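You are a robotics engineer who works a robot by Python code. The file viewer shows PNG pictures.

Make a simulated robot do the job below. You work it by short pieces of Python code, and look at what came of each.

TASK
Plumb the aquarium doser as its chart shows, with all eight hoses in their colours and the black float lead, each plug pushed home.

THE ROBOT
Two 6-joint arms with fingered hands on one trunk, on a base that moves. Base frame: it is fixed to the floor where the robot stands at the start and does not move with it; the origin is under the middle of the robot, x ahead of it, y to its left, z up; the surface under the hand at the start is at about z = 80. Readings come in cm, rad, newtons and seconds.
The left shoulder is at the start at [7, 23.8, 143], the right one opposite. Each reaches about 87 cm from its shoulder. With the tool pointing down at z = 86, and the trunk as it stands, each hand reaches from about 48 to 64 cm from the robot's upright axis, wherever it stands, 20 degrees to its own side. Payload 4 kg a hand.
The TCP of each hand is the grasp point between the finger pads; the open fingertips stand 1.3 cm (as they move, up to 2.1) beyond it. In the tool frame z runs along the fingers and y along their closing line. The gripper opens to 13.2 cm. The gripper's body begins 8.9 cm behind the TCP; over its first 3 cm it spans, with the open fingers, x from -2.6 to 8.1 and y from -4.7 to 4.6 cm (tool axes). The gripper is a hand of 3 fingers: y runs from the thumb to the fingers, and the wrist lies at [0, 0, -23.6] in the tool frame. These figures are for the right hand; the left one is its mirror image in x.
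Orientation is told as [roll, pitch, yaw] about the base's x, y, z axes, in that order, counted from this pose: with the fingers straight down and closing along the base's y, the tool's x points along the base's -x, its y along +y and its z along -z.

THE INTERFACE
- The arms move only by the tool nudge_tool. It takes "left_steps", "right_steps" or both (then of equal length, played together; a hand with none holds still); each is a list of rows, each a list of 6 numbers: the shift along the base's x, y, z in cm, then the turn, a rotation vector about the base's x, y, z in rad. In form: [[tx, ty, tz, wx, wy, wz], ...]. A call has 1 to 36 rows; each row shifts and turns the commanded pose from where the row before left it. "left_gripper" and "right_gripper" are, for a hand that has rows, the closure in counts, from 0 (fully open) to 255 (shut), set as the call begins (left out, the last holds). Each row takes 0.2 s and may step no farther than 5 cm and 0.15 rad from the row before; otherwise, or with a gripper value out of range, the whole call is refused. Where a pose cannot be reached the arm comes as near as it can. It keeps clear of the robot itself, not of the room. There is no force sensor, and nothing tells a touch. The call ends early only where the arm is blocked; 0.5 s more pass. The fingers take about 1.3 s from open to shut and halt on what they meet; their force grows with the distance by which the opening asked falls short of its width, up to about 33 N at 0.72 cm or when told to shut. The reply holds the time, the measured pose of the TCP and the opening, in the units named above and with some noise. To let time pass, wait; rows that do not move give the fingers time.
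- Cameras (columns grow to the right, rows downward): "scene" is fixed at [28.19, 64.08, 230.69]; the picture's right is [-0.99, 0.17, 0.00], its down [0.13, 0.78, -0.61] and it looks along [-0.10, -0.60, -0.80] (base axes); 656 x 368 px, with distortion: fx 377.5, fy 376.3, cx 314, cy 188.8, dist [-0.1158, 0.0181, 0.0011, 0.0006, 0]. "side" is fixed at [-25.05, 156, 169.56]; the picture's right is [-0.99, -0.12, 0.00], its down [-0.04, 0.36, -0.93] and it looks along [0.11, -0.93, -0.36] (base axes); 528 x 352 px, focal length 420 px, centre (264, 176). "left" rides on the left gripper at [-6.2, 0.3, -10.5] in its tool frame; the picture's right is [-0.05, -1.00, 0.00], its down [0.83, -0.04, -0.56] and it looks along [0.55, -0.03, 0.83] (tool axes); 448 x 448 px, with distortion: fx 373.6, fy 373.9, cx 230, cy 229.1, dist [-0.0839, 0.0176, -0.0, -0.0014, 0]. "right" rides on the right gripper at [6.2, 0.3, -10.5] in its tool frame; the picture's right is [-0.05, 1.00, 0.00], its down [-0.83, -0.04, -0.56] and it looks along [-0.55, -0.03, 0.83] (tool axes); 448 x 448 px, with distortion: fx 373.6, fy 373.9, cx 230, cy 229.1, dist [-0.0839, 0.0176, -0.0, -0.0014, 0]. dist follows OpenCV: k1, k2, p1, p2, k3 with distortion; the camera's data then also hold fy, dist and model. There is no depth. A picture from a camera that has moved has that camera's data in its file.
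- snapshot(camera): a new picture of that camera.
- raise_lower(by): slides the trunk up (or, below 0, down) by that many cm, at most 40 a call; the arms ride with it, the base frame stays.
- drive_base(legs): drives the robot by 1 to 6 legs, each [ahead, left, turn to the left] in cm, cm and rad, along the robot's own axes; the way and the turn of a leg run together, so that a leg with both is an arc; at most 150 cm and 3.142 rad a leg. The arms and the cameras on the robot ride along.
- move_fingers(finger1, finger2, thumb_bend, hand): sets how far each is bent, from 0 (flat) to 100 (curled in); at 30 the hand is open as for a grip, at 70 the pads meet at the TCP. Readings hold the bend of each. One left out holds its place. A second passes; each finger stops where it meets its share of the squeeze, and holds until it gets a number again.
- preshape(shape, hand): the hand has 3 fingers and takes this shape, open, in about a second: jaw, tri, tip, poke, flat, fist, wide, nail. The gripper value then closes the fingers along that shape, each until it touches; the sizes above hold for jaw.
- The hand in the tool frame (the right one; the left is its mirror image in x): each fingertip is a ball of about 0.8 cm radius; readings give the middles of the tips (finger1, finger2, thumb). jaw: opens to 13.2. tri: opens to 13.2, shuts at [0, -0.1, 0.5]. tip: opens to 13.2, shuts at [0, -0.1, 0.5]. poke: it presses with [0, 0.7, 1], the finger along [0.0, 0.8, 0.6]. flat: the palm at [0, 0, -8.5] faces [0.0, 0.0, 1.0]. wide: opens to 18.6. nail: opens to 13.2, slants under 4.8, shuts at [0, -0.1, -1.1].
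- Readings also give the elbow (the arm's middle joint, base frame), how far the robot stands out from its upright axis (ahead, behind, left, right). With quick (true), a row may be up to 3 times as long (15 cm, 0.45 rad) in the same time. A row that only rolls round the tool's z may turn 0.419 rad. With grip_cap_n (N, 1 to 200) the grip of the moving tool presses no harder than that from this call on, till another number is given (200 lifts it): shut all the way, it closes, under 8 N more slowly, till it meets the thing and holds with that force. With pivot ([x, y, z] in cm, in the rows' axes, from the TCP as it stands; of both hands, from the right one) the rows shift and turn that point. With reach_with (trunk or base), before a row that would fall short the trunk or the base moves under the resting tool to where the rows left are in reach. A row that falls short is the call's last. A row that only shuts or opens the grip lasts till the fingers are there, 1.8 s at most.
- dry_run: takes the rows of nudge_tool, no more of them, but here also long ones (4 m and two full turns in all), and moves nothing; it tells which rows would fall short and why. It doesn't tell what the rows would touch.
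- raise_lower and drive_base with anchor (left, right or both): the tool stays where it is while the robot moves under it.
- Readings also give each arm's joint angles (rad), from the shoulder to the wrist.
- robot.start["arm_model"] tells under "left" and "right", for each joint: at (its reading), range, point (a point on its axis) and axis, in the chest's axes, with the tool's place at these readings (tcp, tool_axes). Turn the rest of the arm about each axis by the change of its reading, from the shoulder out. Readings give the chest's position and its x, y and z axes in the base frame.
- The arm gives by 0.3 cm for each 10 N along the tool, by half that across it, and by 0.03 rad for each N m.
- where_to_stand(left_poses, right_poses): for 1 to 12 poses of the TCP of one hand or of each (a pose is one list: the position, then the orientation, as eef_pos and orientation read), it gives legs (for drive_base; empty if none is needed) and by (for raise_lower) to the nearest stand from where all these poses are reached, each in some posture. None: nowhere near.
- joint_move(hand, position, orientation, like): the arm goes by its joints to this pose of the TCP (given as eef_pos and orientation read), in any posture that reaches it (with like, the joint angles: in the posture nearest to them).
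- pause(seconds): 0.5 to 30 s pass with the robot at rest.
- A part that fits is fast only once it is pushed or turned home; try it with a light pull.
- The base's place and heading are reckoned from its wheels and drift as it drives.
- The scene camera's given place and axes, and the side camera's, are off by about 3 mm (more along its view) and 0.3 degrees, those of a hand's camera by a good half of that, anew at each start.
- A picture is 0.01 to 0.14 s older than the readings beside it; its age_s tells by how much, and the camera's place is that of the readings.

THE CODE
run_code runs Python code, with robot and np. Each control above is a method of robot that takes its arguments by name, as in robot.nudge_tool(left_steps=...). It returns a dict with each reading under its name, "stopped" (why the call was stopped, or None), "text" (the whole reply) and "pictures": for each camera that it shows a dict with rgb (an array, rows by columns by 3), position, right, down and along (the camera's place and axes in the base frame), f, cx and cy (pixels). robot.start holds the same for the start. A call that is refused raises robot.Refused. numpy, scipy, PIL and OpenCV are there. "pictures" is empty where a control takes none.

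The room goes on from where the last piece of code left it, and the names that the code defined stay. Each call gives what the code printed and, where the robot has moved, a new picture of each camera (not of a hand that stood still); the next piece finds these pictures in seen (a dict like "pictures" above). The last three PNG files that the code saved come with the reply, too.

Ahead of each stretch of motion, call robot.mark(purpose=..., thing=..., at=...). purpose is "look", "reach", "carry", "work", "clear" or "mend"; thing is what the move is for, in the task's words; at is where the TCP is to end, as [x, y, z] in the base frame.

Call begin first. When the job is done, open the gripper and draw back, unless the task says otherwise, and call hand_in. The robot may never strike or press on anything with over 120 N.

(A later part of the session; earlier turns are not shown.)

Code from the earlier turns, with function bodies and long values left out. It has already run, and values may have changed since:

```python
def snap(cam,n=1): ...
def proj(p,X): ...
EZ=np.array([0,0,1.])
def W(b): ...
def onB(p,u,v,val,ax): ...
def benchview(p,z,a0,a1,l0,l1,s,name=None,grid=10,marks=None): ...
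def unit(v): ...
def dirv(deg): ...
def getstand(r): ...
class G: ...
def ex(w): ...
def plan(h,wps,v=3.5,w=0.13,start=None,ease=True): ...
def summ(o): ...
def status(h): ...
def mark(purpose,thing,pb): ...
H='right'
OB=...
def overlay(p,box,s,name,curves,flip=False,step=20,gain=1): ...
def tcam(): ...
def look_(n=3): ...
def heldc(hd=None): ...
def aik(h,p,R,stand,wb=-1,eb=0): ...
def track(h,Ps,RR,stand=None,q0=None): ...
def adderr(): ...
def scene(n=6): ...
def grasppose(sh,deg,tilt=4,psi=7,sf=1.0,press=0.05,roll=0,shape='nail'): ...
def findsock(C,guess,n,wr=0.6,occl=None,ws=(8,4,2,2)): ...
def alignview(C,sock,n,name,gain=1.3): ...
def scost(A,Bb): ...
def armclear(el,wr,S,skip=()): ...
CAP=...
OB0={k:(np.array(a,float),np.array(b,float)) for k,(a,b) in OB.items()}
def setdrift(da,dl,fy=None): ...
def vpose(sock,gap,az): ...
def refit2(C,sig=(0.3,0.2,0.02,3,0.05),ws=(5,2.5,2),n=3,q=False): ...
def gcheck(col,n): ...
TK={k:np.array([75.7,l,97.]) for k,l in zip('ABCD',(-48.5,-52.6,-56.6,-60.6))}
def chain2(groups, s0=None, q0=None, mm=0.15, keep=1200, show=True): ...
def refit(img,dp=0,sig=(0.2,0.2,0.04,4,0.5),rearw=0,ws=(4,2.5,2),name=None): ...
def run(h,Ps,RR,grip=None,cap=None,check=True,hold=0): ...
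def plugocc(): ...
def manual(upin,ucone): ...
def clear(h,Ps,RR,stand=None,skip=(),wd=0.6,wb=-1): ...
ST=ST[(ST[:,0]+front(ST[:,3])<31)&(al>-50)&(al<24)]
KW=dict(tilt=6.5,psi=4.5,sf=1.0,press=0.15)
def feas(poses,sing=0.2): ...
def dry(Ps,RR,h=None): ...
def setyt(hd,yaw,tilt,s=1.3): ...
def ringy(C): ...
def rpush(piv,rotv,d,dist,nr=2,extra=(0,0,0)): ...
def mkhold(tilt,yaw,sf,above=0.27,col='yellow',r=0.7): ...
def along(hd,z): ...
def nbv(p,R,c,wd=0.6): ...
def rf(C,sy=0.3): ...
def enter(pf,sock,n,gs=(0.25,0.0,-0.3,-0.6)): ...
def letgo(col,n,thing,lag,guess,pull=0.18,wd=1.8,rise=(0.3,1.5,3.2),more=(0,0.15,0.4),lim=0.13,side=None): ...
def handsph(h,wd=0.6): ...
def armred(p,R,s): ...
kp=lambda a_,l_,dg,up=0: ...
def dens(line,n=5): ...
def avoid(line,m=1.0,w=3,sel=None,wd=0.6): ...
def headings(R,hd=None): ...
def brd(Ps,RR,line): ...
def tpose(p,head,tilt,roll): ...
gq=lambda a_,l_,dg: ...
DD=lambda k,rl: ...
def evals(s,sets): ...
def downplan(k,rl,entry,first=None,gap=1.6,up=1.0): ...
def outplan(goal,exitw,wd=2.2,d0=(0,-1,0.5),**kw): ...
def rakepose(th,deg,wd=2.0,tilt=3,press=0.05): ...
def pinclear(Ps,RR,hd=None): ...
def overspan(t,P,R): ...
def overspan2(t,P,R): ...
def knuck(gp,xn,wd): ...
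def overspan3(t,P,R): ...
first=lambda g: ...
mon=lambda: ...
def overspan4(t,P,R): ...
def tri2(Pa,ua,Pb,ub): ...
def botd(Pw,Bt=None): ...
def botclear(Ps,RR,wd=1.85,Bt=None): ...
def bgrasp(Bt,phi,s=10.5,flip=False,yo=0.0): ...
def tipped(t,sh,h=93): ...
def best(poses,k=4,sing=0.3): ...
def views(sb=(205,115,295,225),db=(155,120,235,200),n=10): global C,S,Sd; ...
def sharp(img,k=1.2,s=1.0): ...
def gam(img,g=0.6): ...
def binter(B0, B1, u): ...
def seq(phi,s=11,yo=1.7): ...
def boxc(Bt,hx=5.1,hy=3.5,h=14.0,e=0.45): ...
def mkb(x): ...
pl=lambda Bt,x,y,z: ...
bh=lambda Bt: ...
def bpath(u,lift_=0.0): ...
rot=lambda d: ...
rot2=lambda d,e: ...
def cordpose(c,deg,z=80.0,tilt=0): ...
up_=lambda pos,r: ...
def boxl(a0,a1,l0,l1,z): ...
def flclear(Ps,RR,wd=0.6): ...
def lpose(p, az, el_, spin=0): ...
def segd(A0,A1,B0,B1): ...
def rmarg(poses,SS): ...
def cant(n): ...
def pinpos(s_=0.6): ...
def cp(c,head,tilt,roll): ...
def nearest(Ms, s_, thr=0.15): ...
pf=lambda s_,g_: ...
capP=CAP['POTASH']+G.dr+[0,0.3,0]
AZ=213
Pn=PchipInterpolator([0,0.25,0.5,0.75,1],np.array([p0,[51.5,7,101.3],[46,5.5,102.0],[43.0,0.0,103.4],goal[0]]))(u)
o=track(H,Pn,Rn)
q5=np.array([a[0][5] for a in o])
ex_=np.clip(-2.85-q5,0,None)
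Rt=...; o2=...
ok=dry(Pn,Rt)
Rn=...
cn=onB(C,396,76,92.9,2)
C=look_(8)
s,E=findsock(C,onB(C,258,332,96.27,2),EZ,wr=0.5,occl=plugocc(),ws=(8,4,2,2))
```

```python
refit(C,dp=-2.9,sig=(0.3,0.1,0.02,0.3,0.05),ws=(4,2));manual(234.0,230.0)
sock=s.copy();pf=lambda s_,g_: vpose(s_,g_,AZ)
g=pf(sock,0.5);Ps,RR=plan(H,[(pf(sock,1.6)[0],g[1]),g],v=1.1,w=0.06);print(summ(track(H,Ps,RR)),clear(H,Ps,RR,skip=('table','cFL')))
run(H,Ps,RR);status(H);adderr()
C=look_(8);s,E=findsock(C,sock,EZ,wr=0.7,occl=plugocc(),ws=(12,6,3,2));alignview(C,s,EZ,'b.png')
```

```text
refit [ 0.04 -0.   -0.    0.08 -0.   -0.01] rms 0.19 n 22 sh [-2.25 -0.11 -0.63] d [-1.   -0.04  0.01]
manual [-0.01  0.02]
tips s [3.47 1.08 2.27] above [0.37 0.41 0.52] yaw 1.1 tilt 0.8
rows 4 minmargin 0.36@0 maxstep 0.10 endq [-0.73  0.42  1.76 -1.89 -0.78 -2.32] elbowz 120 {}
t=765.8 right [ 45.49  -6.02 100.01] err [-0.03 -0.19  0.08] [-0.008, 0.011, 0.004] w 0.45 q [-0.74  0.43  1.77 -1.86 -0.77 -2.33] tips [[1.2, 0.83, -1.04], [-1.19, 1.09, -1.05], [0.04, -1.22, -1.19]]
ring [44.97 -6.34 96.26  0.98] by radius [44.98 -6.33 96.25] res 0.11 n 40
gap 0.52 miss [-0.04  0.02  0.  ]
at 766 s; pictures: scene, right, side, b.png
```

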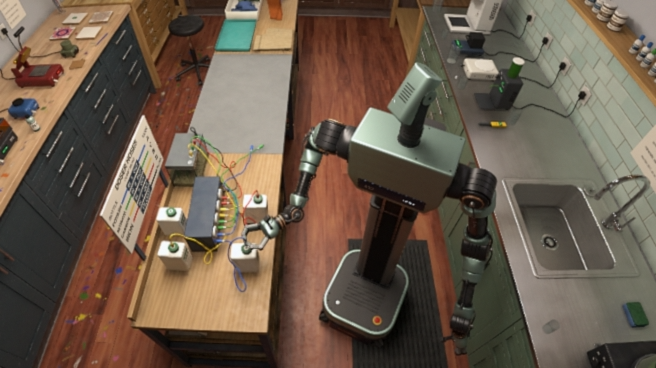

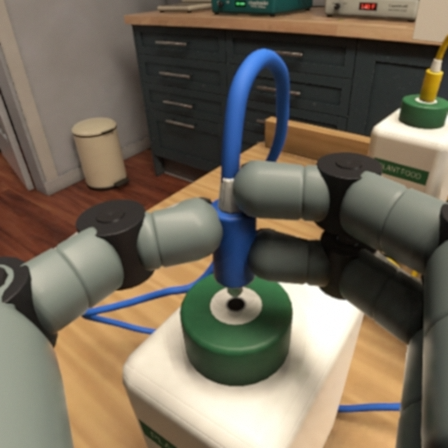

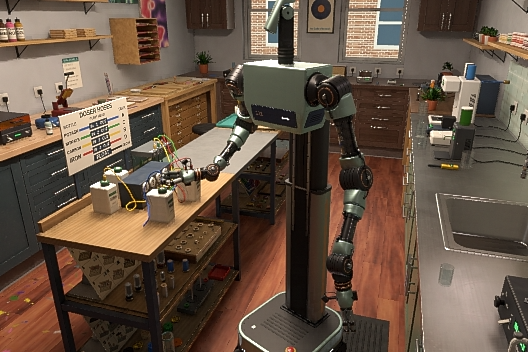

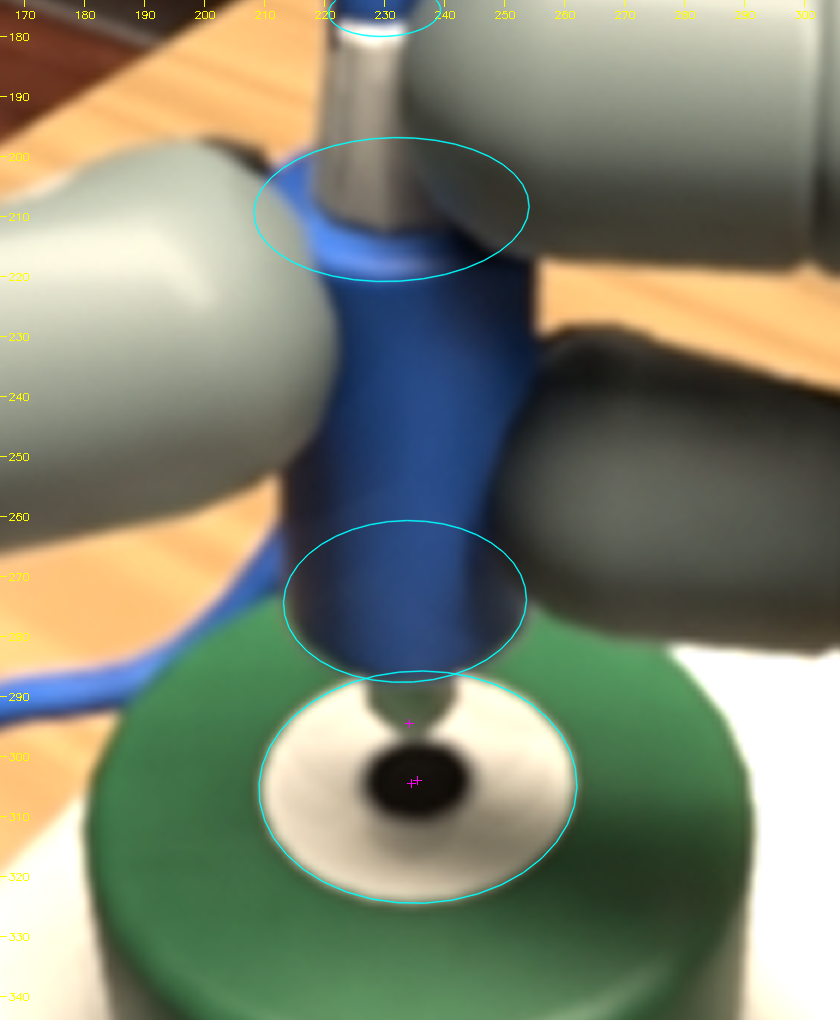

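```python
sock=s.copy()
mark('work','blue hose plug into POTASH',pf(sock,-1.0)[0])
pp=[pf(sock,g_) for g_ in (0.2,-0.05,-0.3,-0.6)];run(H,np.array([a for a,b in pp]),np.array([b for a,b in pp]));status(H)
C=look_(8);s,E=findsock(C,sock,EZ,wr=0.8,occl=plugocc());alignview(C,s,EZ,'b.png')
```

```text
t=766.9 right [45.5  -5.96 99.09] err [-0.06 -0.11  0.28] [-0.005, -0.0, 0.004] w 0.45 q [-0.71  0.41  1.72 -1.92 -0.77 -2.29] tips [[1.2, 0.83, -1.04], [-1.19, 1.09, -1.05], [0.04, -1.22, -1.19]]
ring [44.78 -6.51 96.25  0.96] by radius [44.97 -6.39 96.04] res 0.08 n 31
gap -0.43 miss [0.04 0.08 0.  ]
at 767 s; pictures: scene, right, side, b.png
```

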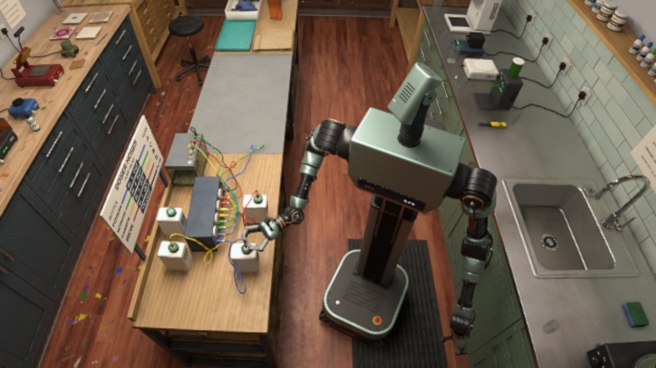

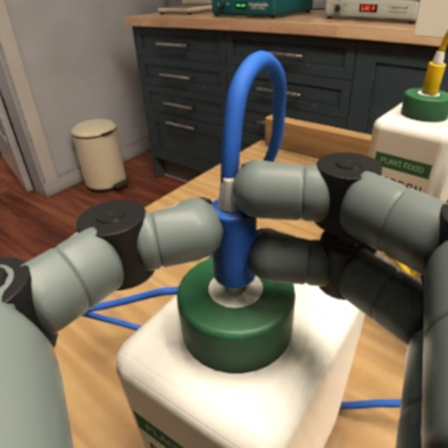

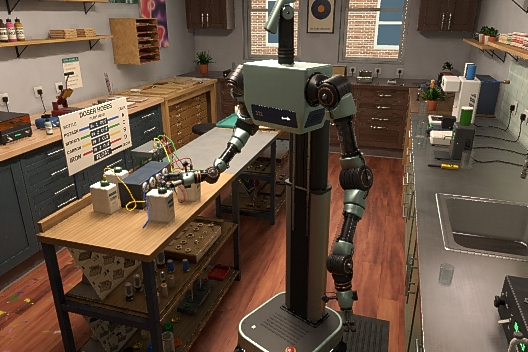

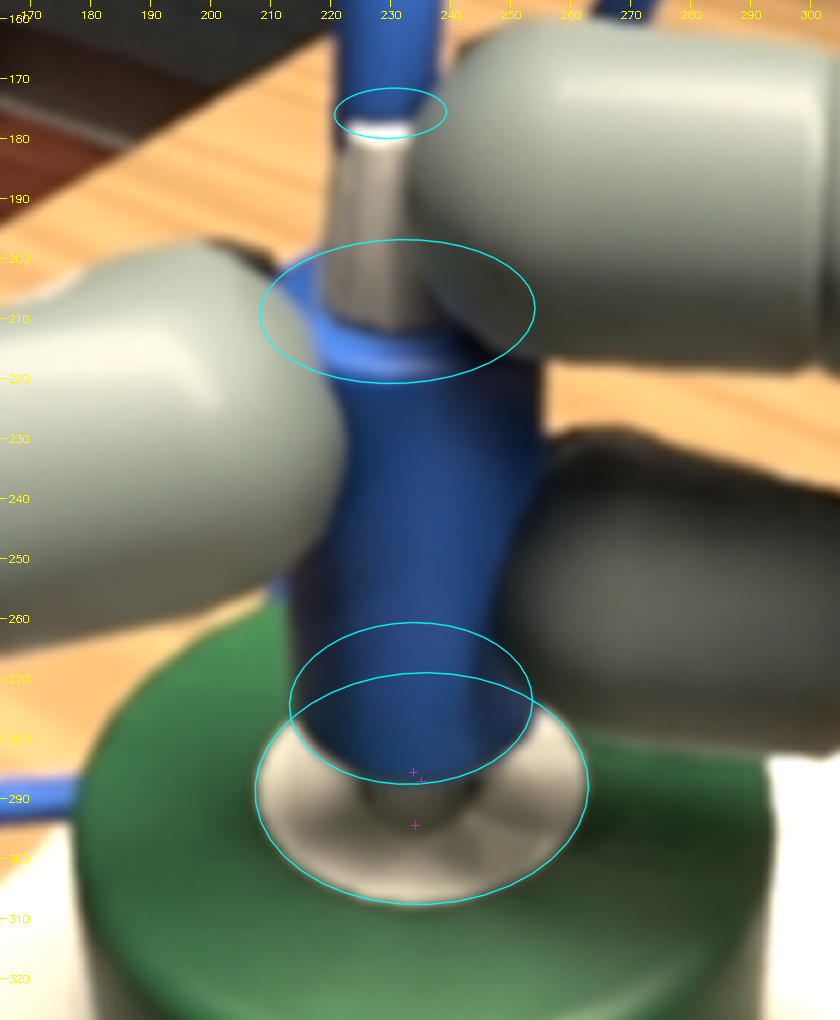

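```python
h0=dict(G.hold)
rpush(sock,[0,0,0],-EZ,0.8,nr=3,extra=(-0.02,-0.04,0))
C,x,y=gcheck('blue',EZ);print(np.degrees(cant(EZ)),pinpos())
```

```text
t=768.1 right [45.45 -5.9  98.27] err [-0.09 -0.    0.26] [-0.004, 0.002, 0.006] w 0.37 q [-0.69  0.39  1.68 -1.95 -0.77 -2.26] tips [[1.2, 0.83, -1.04], [-1.19, 1.09, -1.05], [0.04, -1.22, -1.19]]
refit2 [-0.2   0.07 -0.    0.39] dpitch -1.1 res 0.00 sh [-2.04 -0.05 -0.6 ]
tips s [3.26 0.88 2.09] above [0.33 0.42 0.51] yaw 0.7 tilt 1.9
ring [44.97 -6.45 95.98  0.98] gap 0.116 lat -0.000 r 0.685 yaw -0.6 rms 0.23
[-0.28  1.15  0.  ] [45.03 -6.41 95.46]
at 768 s; pictures: scene, right, side, a.png
```

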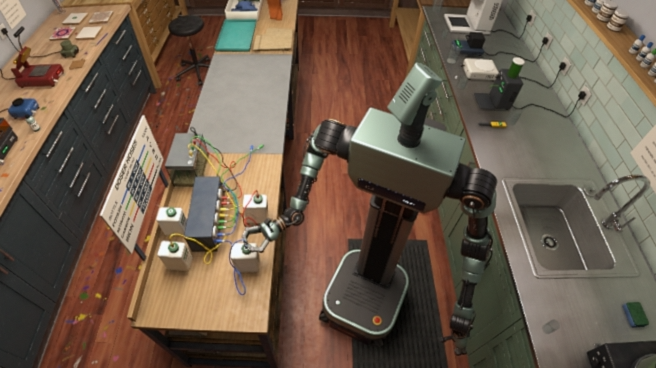

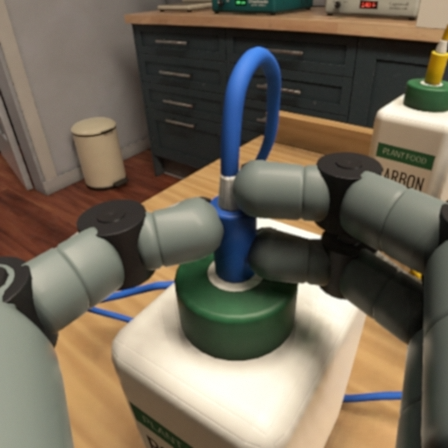

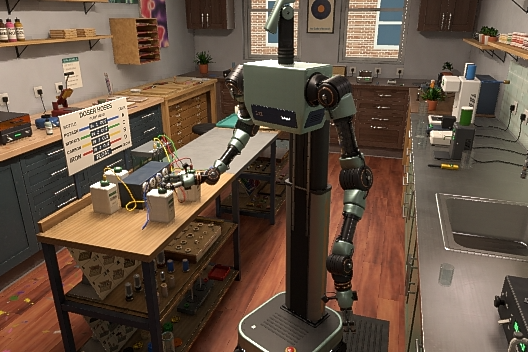

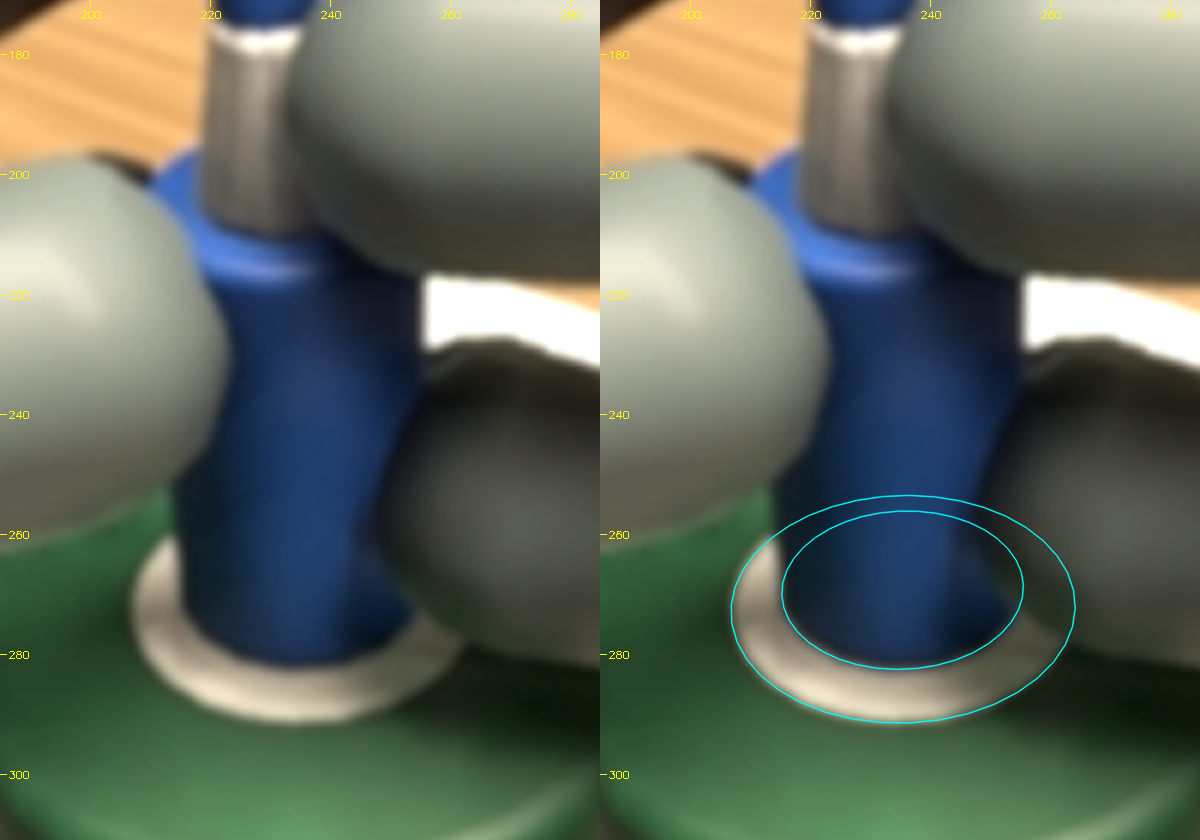

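```python
hd=dict(G.hold);hd['d']=unit(hd['d']+np.array([0,0.0,0.03]));G.hold=hd
ct=cant(EZ);print(np.degrees(ct))
rpush(pinpos(0.4),ct,-EZ,0.36,nr=2)
C,x,y=gcheck('blue',EZ);print(np.degrees(cant(EZ)),pinpos())
```

```text
[-1.21  2.6   0.  ]
t=768.8 right [45.59 -5.97 97.89] err [-0.06 -0.13  0.27] [0.002, -0.001, 0.001] w 0.37 q [-0.7   0.41  1.72 -1.87 -0.73 -2.31] tips [[1.2, 0.83, -1.04], [-1.27, 1.27, -0.94], [0.04, -1.22, -1.19]]
refit2 [-0.05  0.04 -0.    0.85] dpitch 0.6 res 0.01 sh [-1.98 -0.   -0.62]
tips s [3.2  0.73 2.06] above [0.25 0.29 0.45] yaw -0.2 tilt 3.1
ring [45.11 -6.4  95.67  1.  ] gap 0.009 lat -0.006 r 0.684 yaw -1.2 rms 0.28
[ 1.02  0.   -0.  ] [45.04 -6.46 95.15]
at 769 s; pictures: scene, right, side, a.png
```

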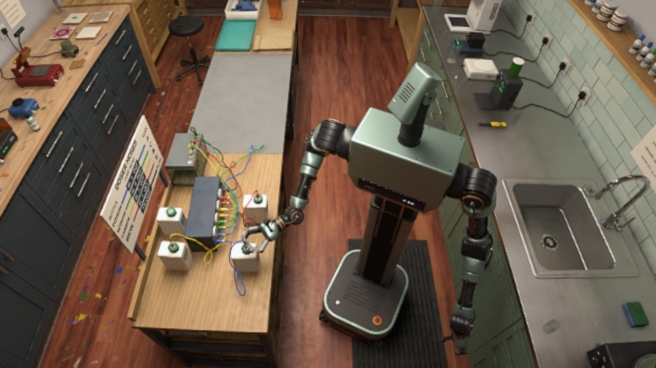

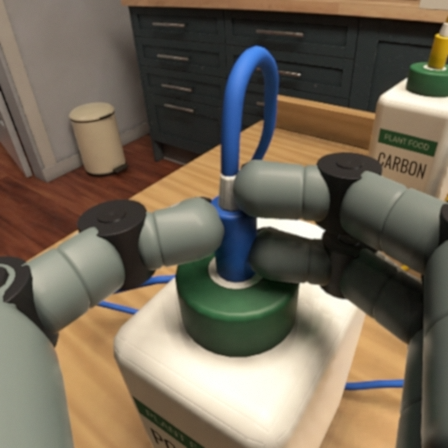

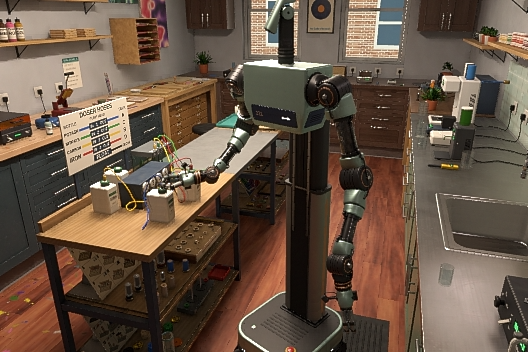

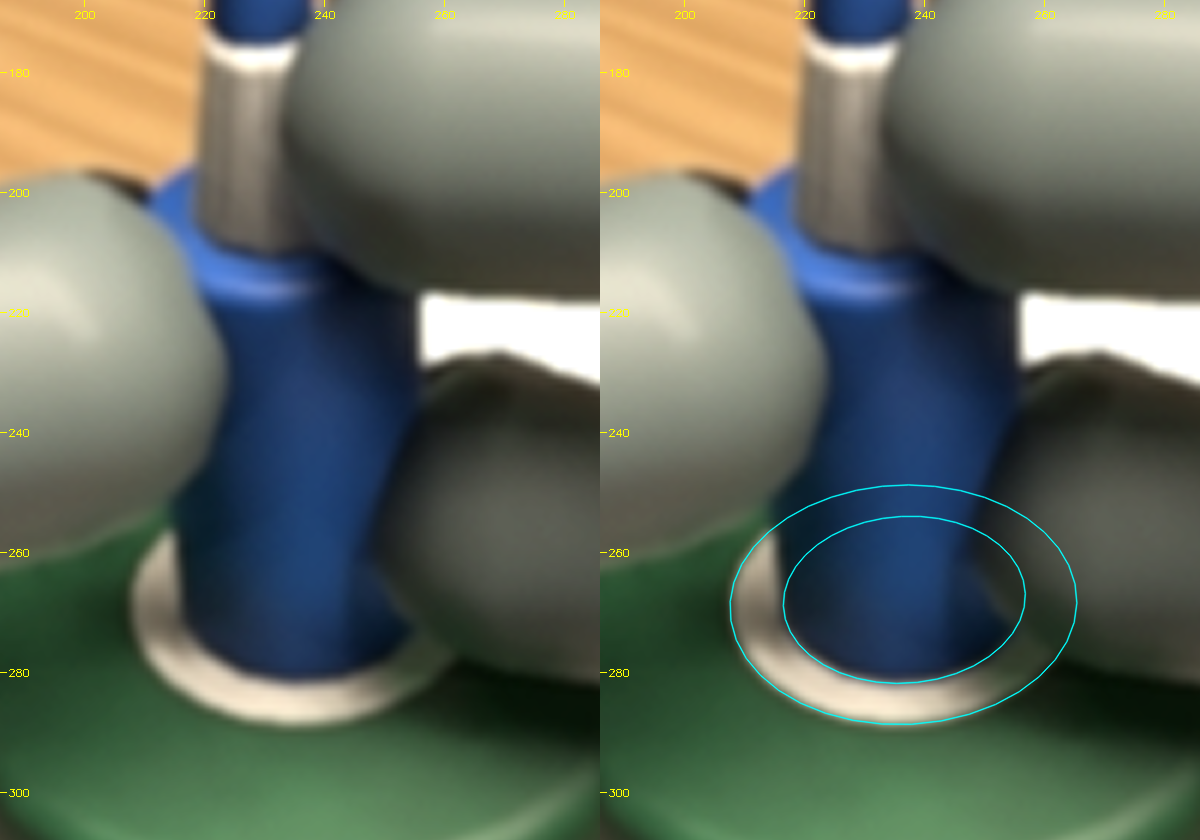

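```python
C=letgo('blue',EZ,'blue hose plug in POTASH',0.38,np.r_[x[:2],96.15],pull=0.15,wd=2.0,rise=(0.3,1.5,3.2),more=(0.05,0.3,0.7))
S=scene(10);overlay(S,np.array((190,185,320,305)),7,'b.png',[],step=10);Sd=snap('side',10);overlay(Sd,np.array((100,130,220,250)),8,'c.png',[],step=10);pass
```

```text
t=769.4 right [45.63 -5.98 97.89] err [-0.02 -0.13 -0.26] [-0.001, 0.005, 0.001] w 0.37 q [-0.71  0.41  1.73 -1.85 -0.73 -2.33] tips [[1.2, 0.83, -1.04], [-1.21, 1.06, -0.96], [0.04, -1.22, -1.19]]
refit2 [ 0.01 -0.02 -0.   -0.39] dpitch 0.1 res 0.00 sh [-2.   -0.02 -0.62]
tips s [3.21 0.81 2.06] above [0.25 0.3  0.46] yaw 0.2 tilt 3.0
ring [45.09 -6.39 96.19  1.  ] gap 0.019 lat -0.011 r 0.685 yaw -0.6 rms 0.26
t=771.4 right [42.97 -7.69 98.95] err [ 0.01 -0.12 -0.01] [-0.001, 0.006, 0.003] w 2.11 q [-0.8   0.39  1.8  -1.88 -0.76 -2.32] tips [[1.2, 1.91, -1.15], [-1.13, 1.87, -1.02], [-0.01, -1.9, -1.17]]
ring [45.1  -6.26 96.15  1.  ] gap 0.029 lat -0.010 r 0.676 yaw 0.0 rms 0.11
at 771 s; pictures: scene, right, side, a.png, b.png, c.png
```

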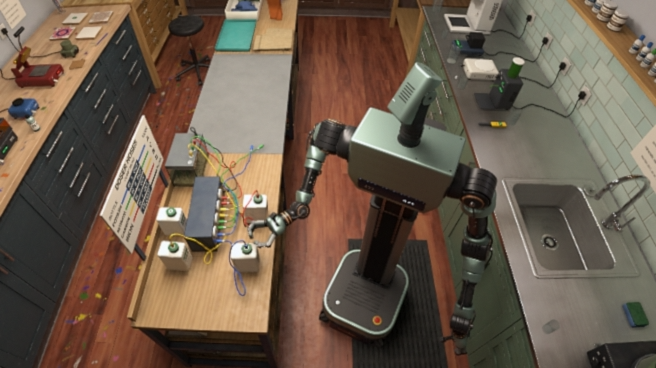

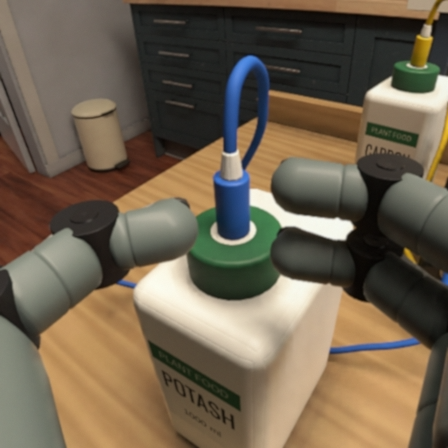

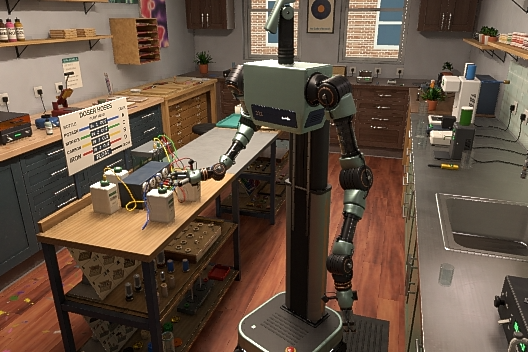

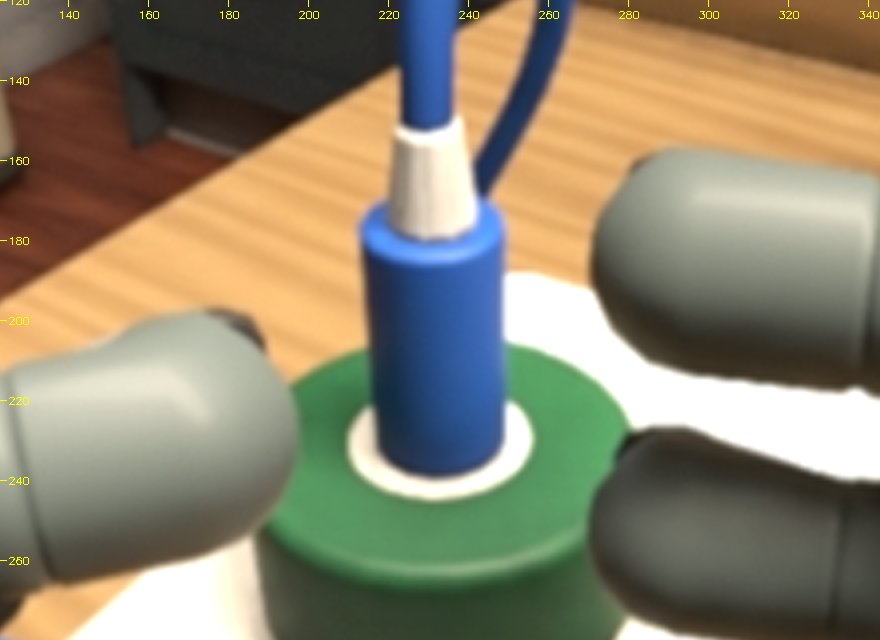

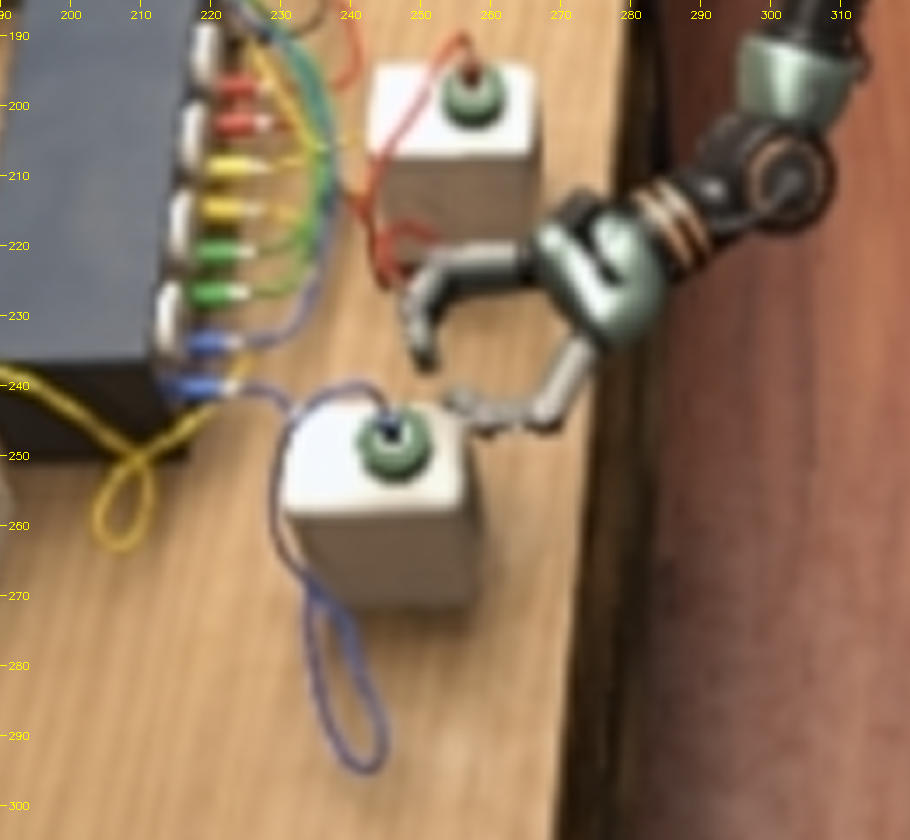

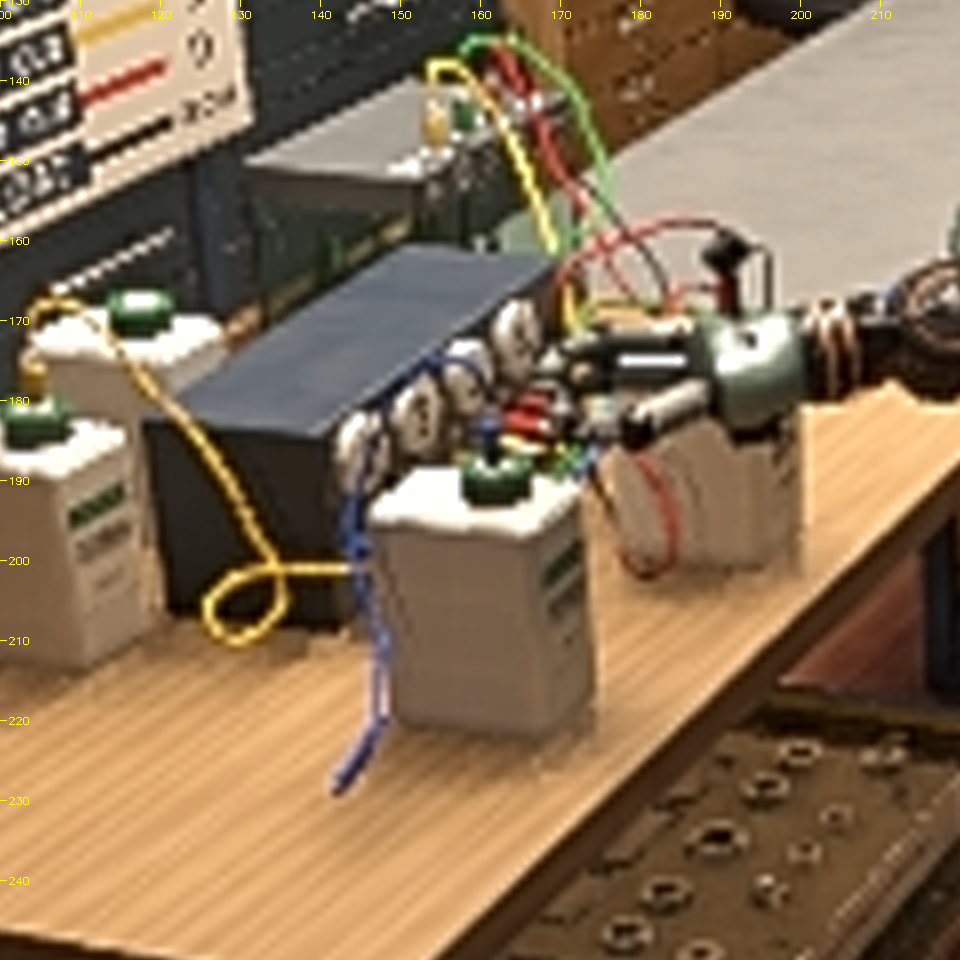

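```python
S=scene(24);overlay(S,np.array((170,115,280,240)),9,'a.png',[],step=10)
Sd=snap('side',20);overlay(Sd,np.array((135,128,230,205)),11,'b.png',[],step=10)
benchview(S,80.5,33,80,-85,-10,14,'c.png',grid=5);pass
```

```text
at 771 s; pictures: a.png, b.png, c.png
```

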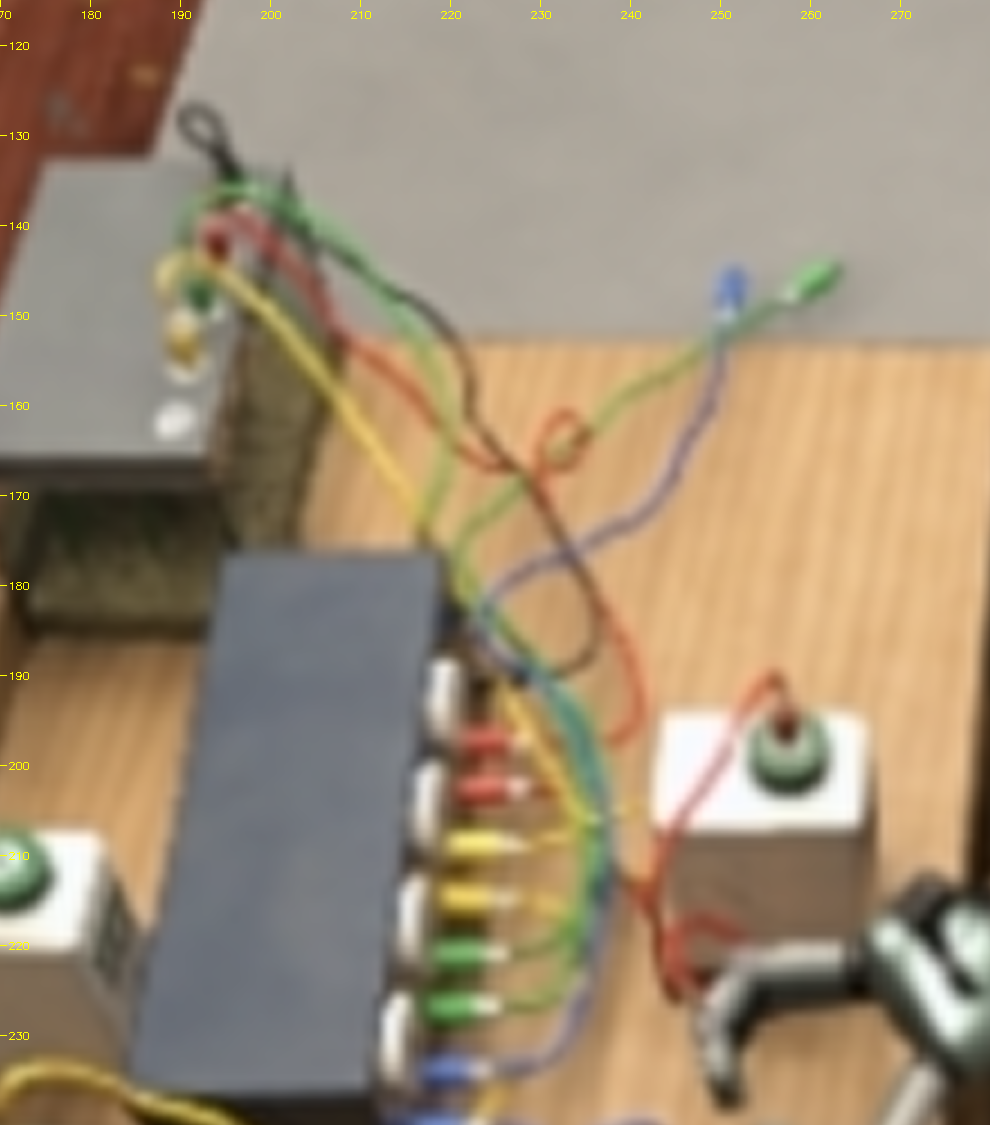

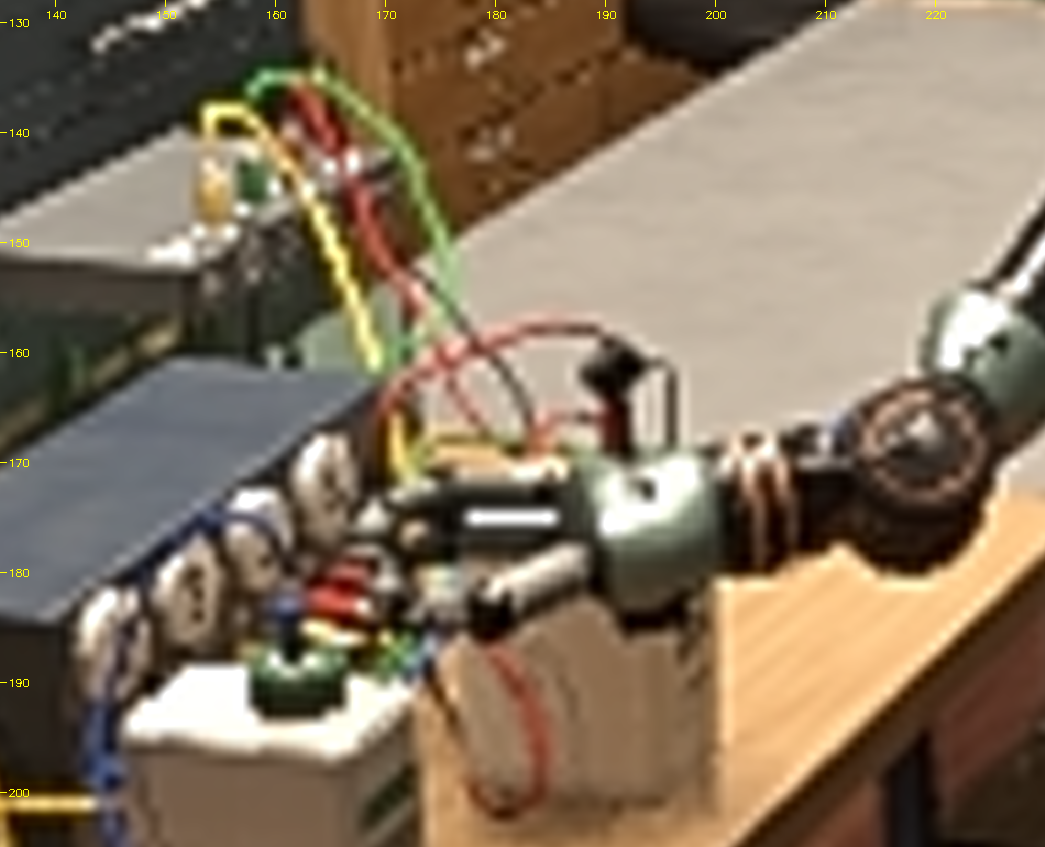

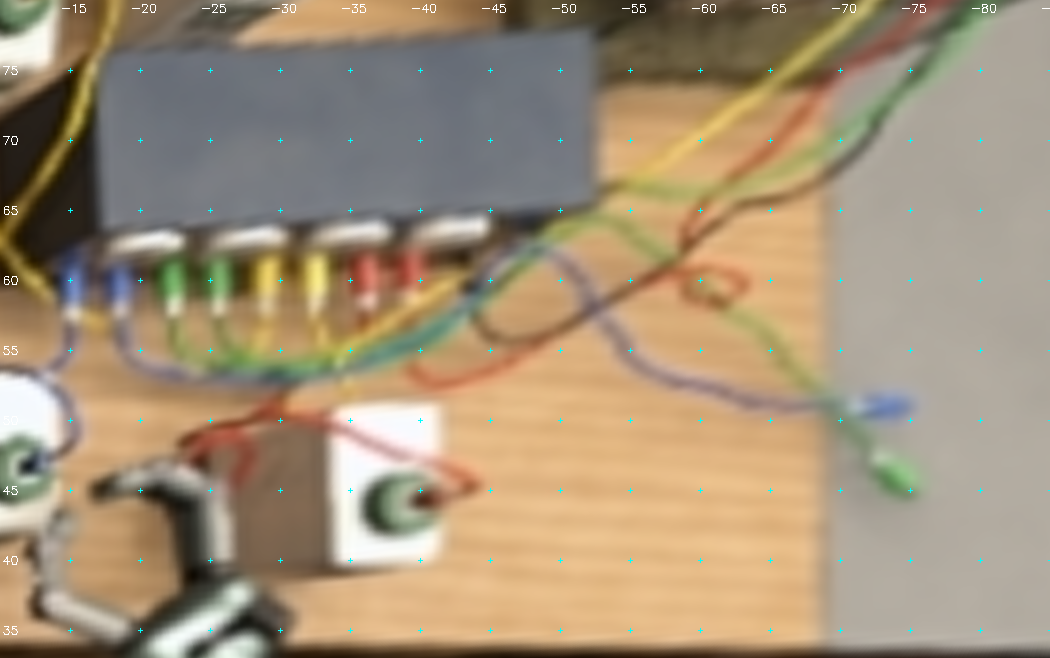

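```python
setdrift(1.4,-2.7);st=getstand(G.r)
OB0['pP']=(np.array([42,-6,94.]),np.array([52,4,105.]));OB0['pY']=(np.array([66,-10,92.]),np.array([75.5,-3.5,104]));OB0['pB']=(np.array([70,-54.5,96.]),np.array([77,-51.5,105]));setdrift(1.4,-2.7)
g1=onB(S,263,144.6,80.69,2);g2=onB(S,257.8,147.6,80.69,2);b1=onB(S,251.7,144.5,80.69,2);b2=onB(S,251,149.7,80.69,2);print(g1,g2,b1,b2)
hg=np.degrees(np.arctan2(*(g1-g2)[[1,0]]));hb=np.degrees(np.arctan2(*(b1-b2)[[1,0]]));print(hg,hb)
hd=dict(G.hold);hd['sh']=np.array([-2.08,-0.15,-0.5]);hd['d']=unit([-1,-0.04,0.1]);hd['n']=unit(np.array([0,0,-1.])-hd['d']*(-hd['d'][2]));G.hold=hd
Gg=grasppose(g1+G.dr,hg,**KW);Gb=grasppose(b1+G.dr,hb,**KW);capN=CAP['NITRATE']+G.dr;tkA=TK['A']+G.dr
up=lambda g,z:(g[0]+[0,0,z],g[1])
out=chain2([[('gpick',[Gg,up(Gg,8)])],[('N%d'%az,[vpose(capN,-1,az),vpose(capN,4,az)]) for az in (150,165,180,195,210,225,240)],[('bpick',[Gb,up(Gb,8)])],[('A%d'%az,[vpose(tkA,-1,az),vpose(tkA,4,az)]) for az in (110,125,142,155)]])
```

```text
[ 44.62 -75.06  80.69] [ 47.25 -72.78  80.69] [ 50.85 -75.09  80.69] [ 50.8  -71.19  80.69]
-139.12634746148612 -89.2121610373895
('gpick', [-14.0, -31.0, 129.0, 0.4], 0.27, [0.16, 0.93, 1.07, 0.84, -1.49, 0.79])
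('N210', [-12.0, -31.0, 119.0, 0.4], 0.09, [0.8, 0.14, 0.93, 0.78, -0.33, 0.85])
('bpick', [-14.0, -31.0, 119.0, 0.4], 0.24, [0.26, 1.03, 1.2, 0.86, -1.62, -0.01])
('A155', [-14.0, -31.0, 119.0, 0.4], 0.32, [0.68, 0.26, 1.14, -0.97, -0.8, 2.64])
cost 308.4936218261719
at 771 s; pictures: none, as the robot has not moved
```

```python
def showst(nm,poses,s_,k=2,thr=0.22):
    M=feas(poses);c=scost(s_,ST)[0]
    for j in np.argsort(c+300*np.clip(thr-M,0,1))[:k]: print(nm,ST[j].round(2).tolist(),round(M[j],2),round(c[j]),np.round(aik(H,*poses[0],ST[j],-1)[0],2).tolist(),'n>.15:',int((M>0.15).sum()))
    return M
sR=np.array([-4,-35,144,0.7])
Mg=showst('g',[Gg,up(Gg,8)],st);Mb=showst('b',[Gb,up(Gb,8)],sR)
MN={az:showst('N%d'%az,[vpose(capN,-1,az),vpose(capN,4,az)],sR) for az in (135,150,165,180,195,210,225,240)}
MA={az:showst('A%d'%az,[vpose(tkA,-1,az),vpose(tkA,4,az)],sR) for az in (110,125,142,155,170)}
```

```text
g [-10.0, -37.0, 144.0, 0.6] 0.27 46 [-0.16, 0.83, 0.91, 0.95, -1.08, 0.86] n>.15: 5254
g [-8.0, -37.0, 144.0, 0.6] 0.22 46 [-0.27, 0.85, 1.01, 0.98, -1.05, 0.92] n>.15: 5254
b [-6.0, -34.0, 144.0, 0.6] 0.23 20 [-0.23, 0.86, 0.94, 0.96, -0.96, 0.02] n>.15: 5448
b [-6.0, -37.0, 144.0, 0.6] 0.26 20 [-0.24, 0.83, 1.03, 0.89, -0.99, 0.11] n>.15: 5448
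N135 [2.0, -25.0, 144.0, 0.9] -0.05 30 [0.48, 0.21, 0.63, -1.31, -1.46, -2.73] n>.15: 0
N135 [0.0, -22.0, 144.0, 0.9] -0.05 31 [0.46, 0.27, 0.63, -1.27, -1.41, -2.73] n>.15: 0
N150 [-6.0, -22.0, 144.0, 1.0] 0.08 34 [0.27, 0.47, 0.78, -1.16, -1.16, -2.73] n>.15: 0
N150 [-4.0, -28.0, 144.0, 1.1] 0.08 34 [0.22, 0.47, 0.84, -1.1, -1.27, -2.75] n>.15: 0
N165 [-8.0, -25.0, 144.0, 1.0] 0.1 32 [0.18, 0.51, 0.86, -1.24, -0.93, -2.69] n>.15: 0
N165 [-6.0, -31.0, 144.0, 1.1] 0.1 34 [0.13, 0.51, 0.93, -1.16, -1.05, -2.73] n>.15: 0
N180 [-8.0, -25.0, 144.0, 0.9] 0.14 29 [0.15, 0.49, 0.92, -1.48, -0.65, -2.58] n>.15: 0
N180 [-10.0, -25.0, 144.0, 0.9] 0.14 30 [0.24, 0.5, 0.79, -1.57, -0.61, -2.5] n>.15: 0
N195 [-4.0, -34.0, 144.0, 0.7] 0.12 1 [0.37, 0.21, 0.81, -2.14, -0.4, -2.33] n>.15: 0
N195 [-6.0, -34.0, 144.0, 0.8] 0.13 20 [0.32, 0.33, 0.82, -2.01, -0.42, -2.34] n>.15: 0
N210 [-2.0, -34.0, 144.0, 0.9] 0.09 24 [-0.01, 0.52, 1.1, -2.19, -0.35, -1.96] n>.15: 0
N210 [-4.0, -31.0, 144.0, 0.9] 0.09 25 [-0.0, 0.58, 1.03, -2.33, -0.37, -1.75] n>.15: 0
N225 [-4.0, -34.0, 139.0, 0.7] 0.08 16 [0.3, 0.45, 0.93, 2.46, -0.4, -0.55] n>.15: 0
N225 [-2.0, -34.0, 144.0, 0.7] 0.08 17 [0.33, 0.4, 0.75, 2.64, -0.51, -0.81] n>.15: 0
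N240 [0.0, -28.0, 144.0, 0.8] 0.03 24 [0.18, 0.64, 0.67, 2.67, -0.89, -0.67] n>.15: 0
N240 [2.0, -25.0, 144.0, 0.7] 0.03 27 [0.2, 0.59, 0.73, 2.55, -0.89, -0.62] n>.15: 0
A110 [2.0, -28.0, 144.0, 0.9] 0.15 28 [0.18, 0.55, 0.84, -0.81, -1.67, -2.71] n>.15: 186
A110 [2.0, -25.0, 144.0, 0.9] 0.15 30 [0.12, 0.6, 0.87, -0.75, -1.65, -2.7] n>.15: 186
A125 [-4.0, -28.0, 144.0, 0.9] 0.15 26 [0.16, 0.6, 0.82, -0.89, -1.39, -2.72] n>.15: 654
A125 [-2.0, -28.0, 144.0, 0.9] 0.15 27 [0.06, 0.6, 0.95, -0.85, -1.45, -2.73] n>.15: 654
A142 [-4.0, -31.0, 144.0, 0.9] 0.17 25 [-0.08, 0.62, 1.11, -0.92, -1.26, -2.73] n>.15: 2011
A142 [-2.0, -31.0, 144.0, 0.9] 0.17 25 [-0.15, 0.62, 1.2, -0.9, -1.31, -2.73] n>.15: 2011
A155 [-4.0, -28.0, 144.0, 0.8] 0.23 23 [-0.17, 0.64, 1.18, -1.05, -1.01, -2.67] n>.15: 3310
A155 [-2.0, -28.0, 144.0, 0.8] 0.24 24 [-0.23, 0.64, 1.26, -1.04, -1.05, -2.68] n>.15: 3310
A170 [-4.0, -34.0, 149.0, 0.7] 0.28 16 [0.04, 0.45, 0.92, -1.63, -0.7, -2.41] n>.15: 3923
A170 [-4.0, -37.0, 149.0, 0.7] 0.26 17 [0.09, 0.4, 0.91, -1.64, -0.71, -2.46] n>.15: 3923
at 771 s; pictures: none, as the robot has not moved
```

```python
def feas2(poses,skip=(),sing=0.3,SS=None,q3sign=0):
    SS=ST if SS is None else SS;M=np.full(len(SS),9.);i=np.arange(len(SS))
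    for p,R in poses:
        q,m,el,wr=aik(H,p,R,SS[i],-1);m=np.minimum(np.minimum(m,np.abs(q[:,4])-sing+0.15),1.4-q[:,1]);m=np.minimum(m,q[:,1]+0.16+0.25*np.clip(q[:,0],-1,0));wr=np.broadcast_to(wr,el.shape)
        if q3sign: m=np.where(q[:,3]*q3sign>0,m,-1)
        k=m>0;cl=np.zeros(len(i));cl[k]=armclear(el[k],wr[k],SS[i][k],skip=('pD','rD','blk','pF')+tuple(skip));m=np.minimum(m,(cl-0.5)*0.1)
        M[i]=np.minimum(M[i],m);i=i[M[i]>0]
    return M
DSK=('doser','doser1','doser2','doser3','dL','heads','heads1','heads2','heads3','sp1','sp2')
Mg=feas2([Gg,up(Gg,10)]);Mb=feas2([Gb,up(Gb,10)]);c=scost(st,ST)[0]
for az in (215,225,235,245):
    Mn=feas2([vpose(capN,-1,az),vpose(capN,4,az),(vpose(capN,2,az)[0]+dirv(az)*6,vpose(capN,2,az)[1])],DSK,q3sign=1);M=np.minimum(np.minimum(Mg,Mb),Mn)
    for j in np.argsort(-np.minimum(M,0.25)+c*0.001)[:2]: print(az,ST[j].round(2).tolist(),np.round([Mg[j],Mb[j],Mn[j]],2),np.round(aik(H,*vpose(capN,0,az),ST[j],-1)[0],2).tolist(),clear(H,[vpose(capN,-1,az)[0]],[vpose(capN,-1,az)[1]],ST[j],skip=('table','cBR','BR')))
    j=np.argmax(Mn);print('    alone',ST[j].round(2).tolist(),round(Mn[j],2))
```

```text
215 [4.0, -28.0, 144.0, 0.3] [0.22 0.34 0.14] [0.39, 0.01, 0.85, 2.21, -0.39, -0.74] {'pI': (2.3, 0, 47), 'heads': (2.11, 0, 29), 'doser': (1.43, 0, 29)}
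215 [4.0, -25.0, 144.0, 0.3] [0.18 0.29 0.13] [0.35, 0.07, 0.9, 2.17, -0.41, -0.66] {'pI': (1.8, 0, 47), 'heads': (2.11, 0, 29), 'doser': (1.43, 0, 29)}
    alone [0.0, -40.0, 119.0, 0.7] 0.35
225 [2.0, -19.0, 134.0, 0.1] [0.34 0.41 0.19] [0.58, 0.04, 0.88, 1.59, -0.71, -0.11] {'pI': (2.6, 0, 48), 'heads': (2.28, 0, 29), 'doser': (1.3, 0, 29)}
225 [2.0, -19.0, 129.0, 0.1] [0.19 0.35 0.2 ] [0.55, 0.05, 1.08, 1.39, -0.72, 0.15] {'pI': (2.7, 0, 48), 'heads': (2.28, 0, 29), 'doser': (1.3, 0, 29)}
    alone [0.0, -28.0, 119.0, 0.4] 0.46
235 [0.0, -19.0, 124.0, 0.1] [0.2  0.25 0.21] [0.76, 0.1, 0.88, 1.46, -0.94, 0.12] {'sp2': (1.9, 0, 29), 'heads': (2.84, 0, 27), 'doser': (1.3, 0, 29)}
235 [0.0, -16.0, 124.0, 0.1] [0.2  0.28 0.2 ] [0.76, 0.15, 0.88, 1.51, -0.97, 0.1] {'sp2': (1.9, 0, 29), 'pI': (3.1, 0, 49), 'heads': (2.84, 0, 27), 'doser': (1.3, 0, 29)}
    alone [-6.0, -31.0, 119.0, 0.5] 0.48
245 [2.0, -22.0, 124.0, 0.1] [0.02 0.29 0.  ] [0.84, 0.08, 0.74, 1.5, -1.1, 0.02] {'sp2': (-0.1, 0, 29), 'tank': (1.7, 0, 29), 'heads': (2.81, 0, 27), 'doser': (1.3, 0, 29)}
245 [2.0, -16.0, 124.0, 0.1] [0.   0.24 0.  ] [0.84, 0.18, 0.73, 1.58, -1.17, -0.0] {'sp2': (-0.1, 0, 29), 'tank': (1.7, 0, 29), 'pI': (3.3, 0, 50), 'heads': (2.81, 0, 27), 'doser': (1.3, 0, 29)}
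    alone [-14.0, -52.0, 119.0, 1.1] 0.0
at 771 s; pictures: none, as the robot has not moved
```

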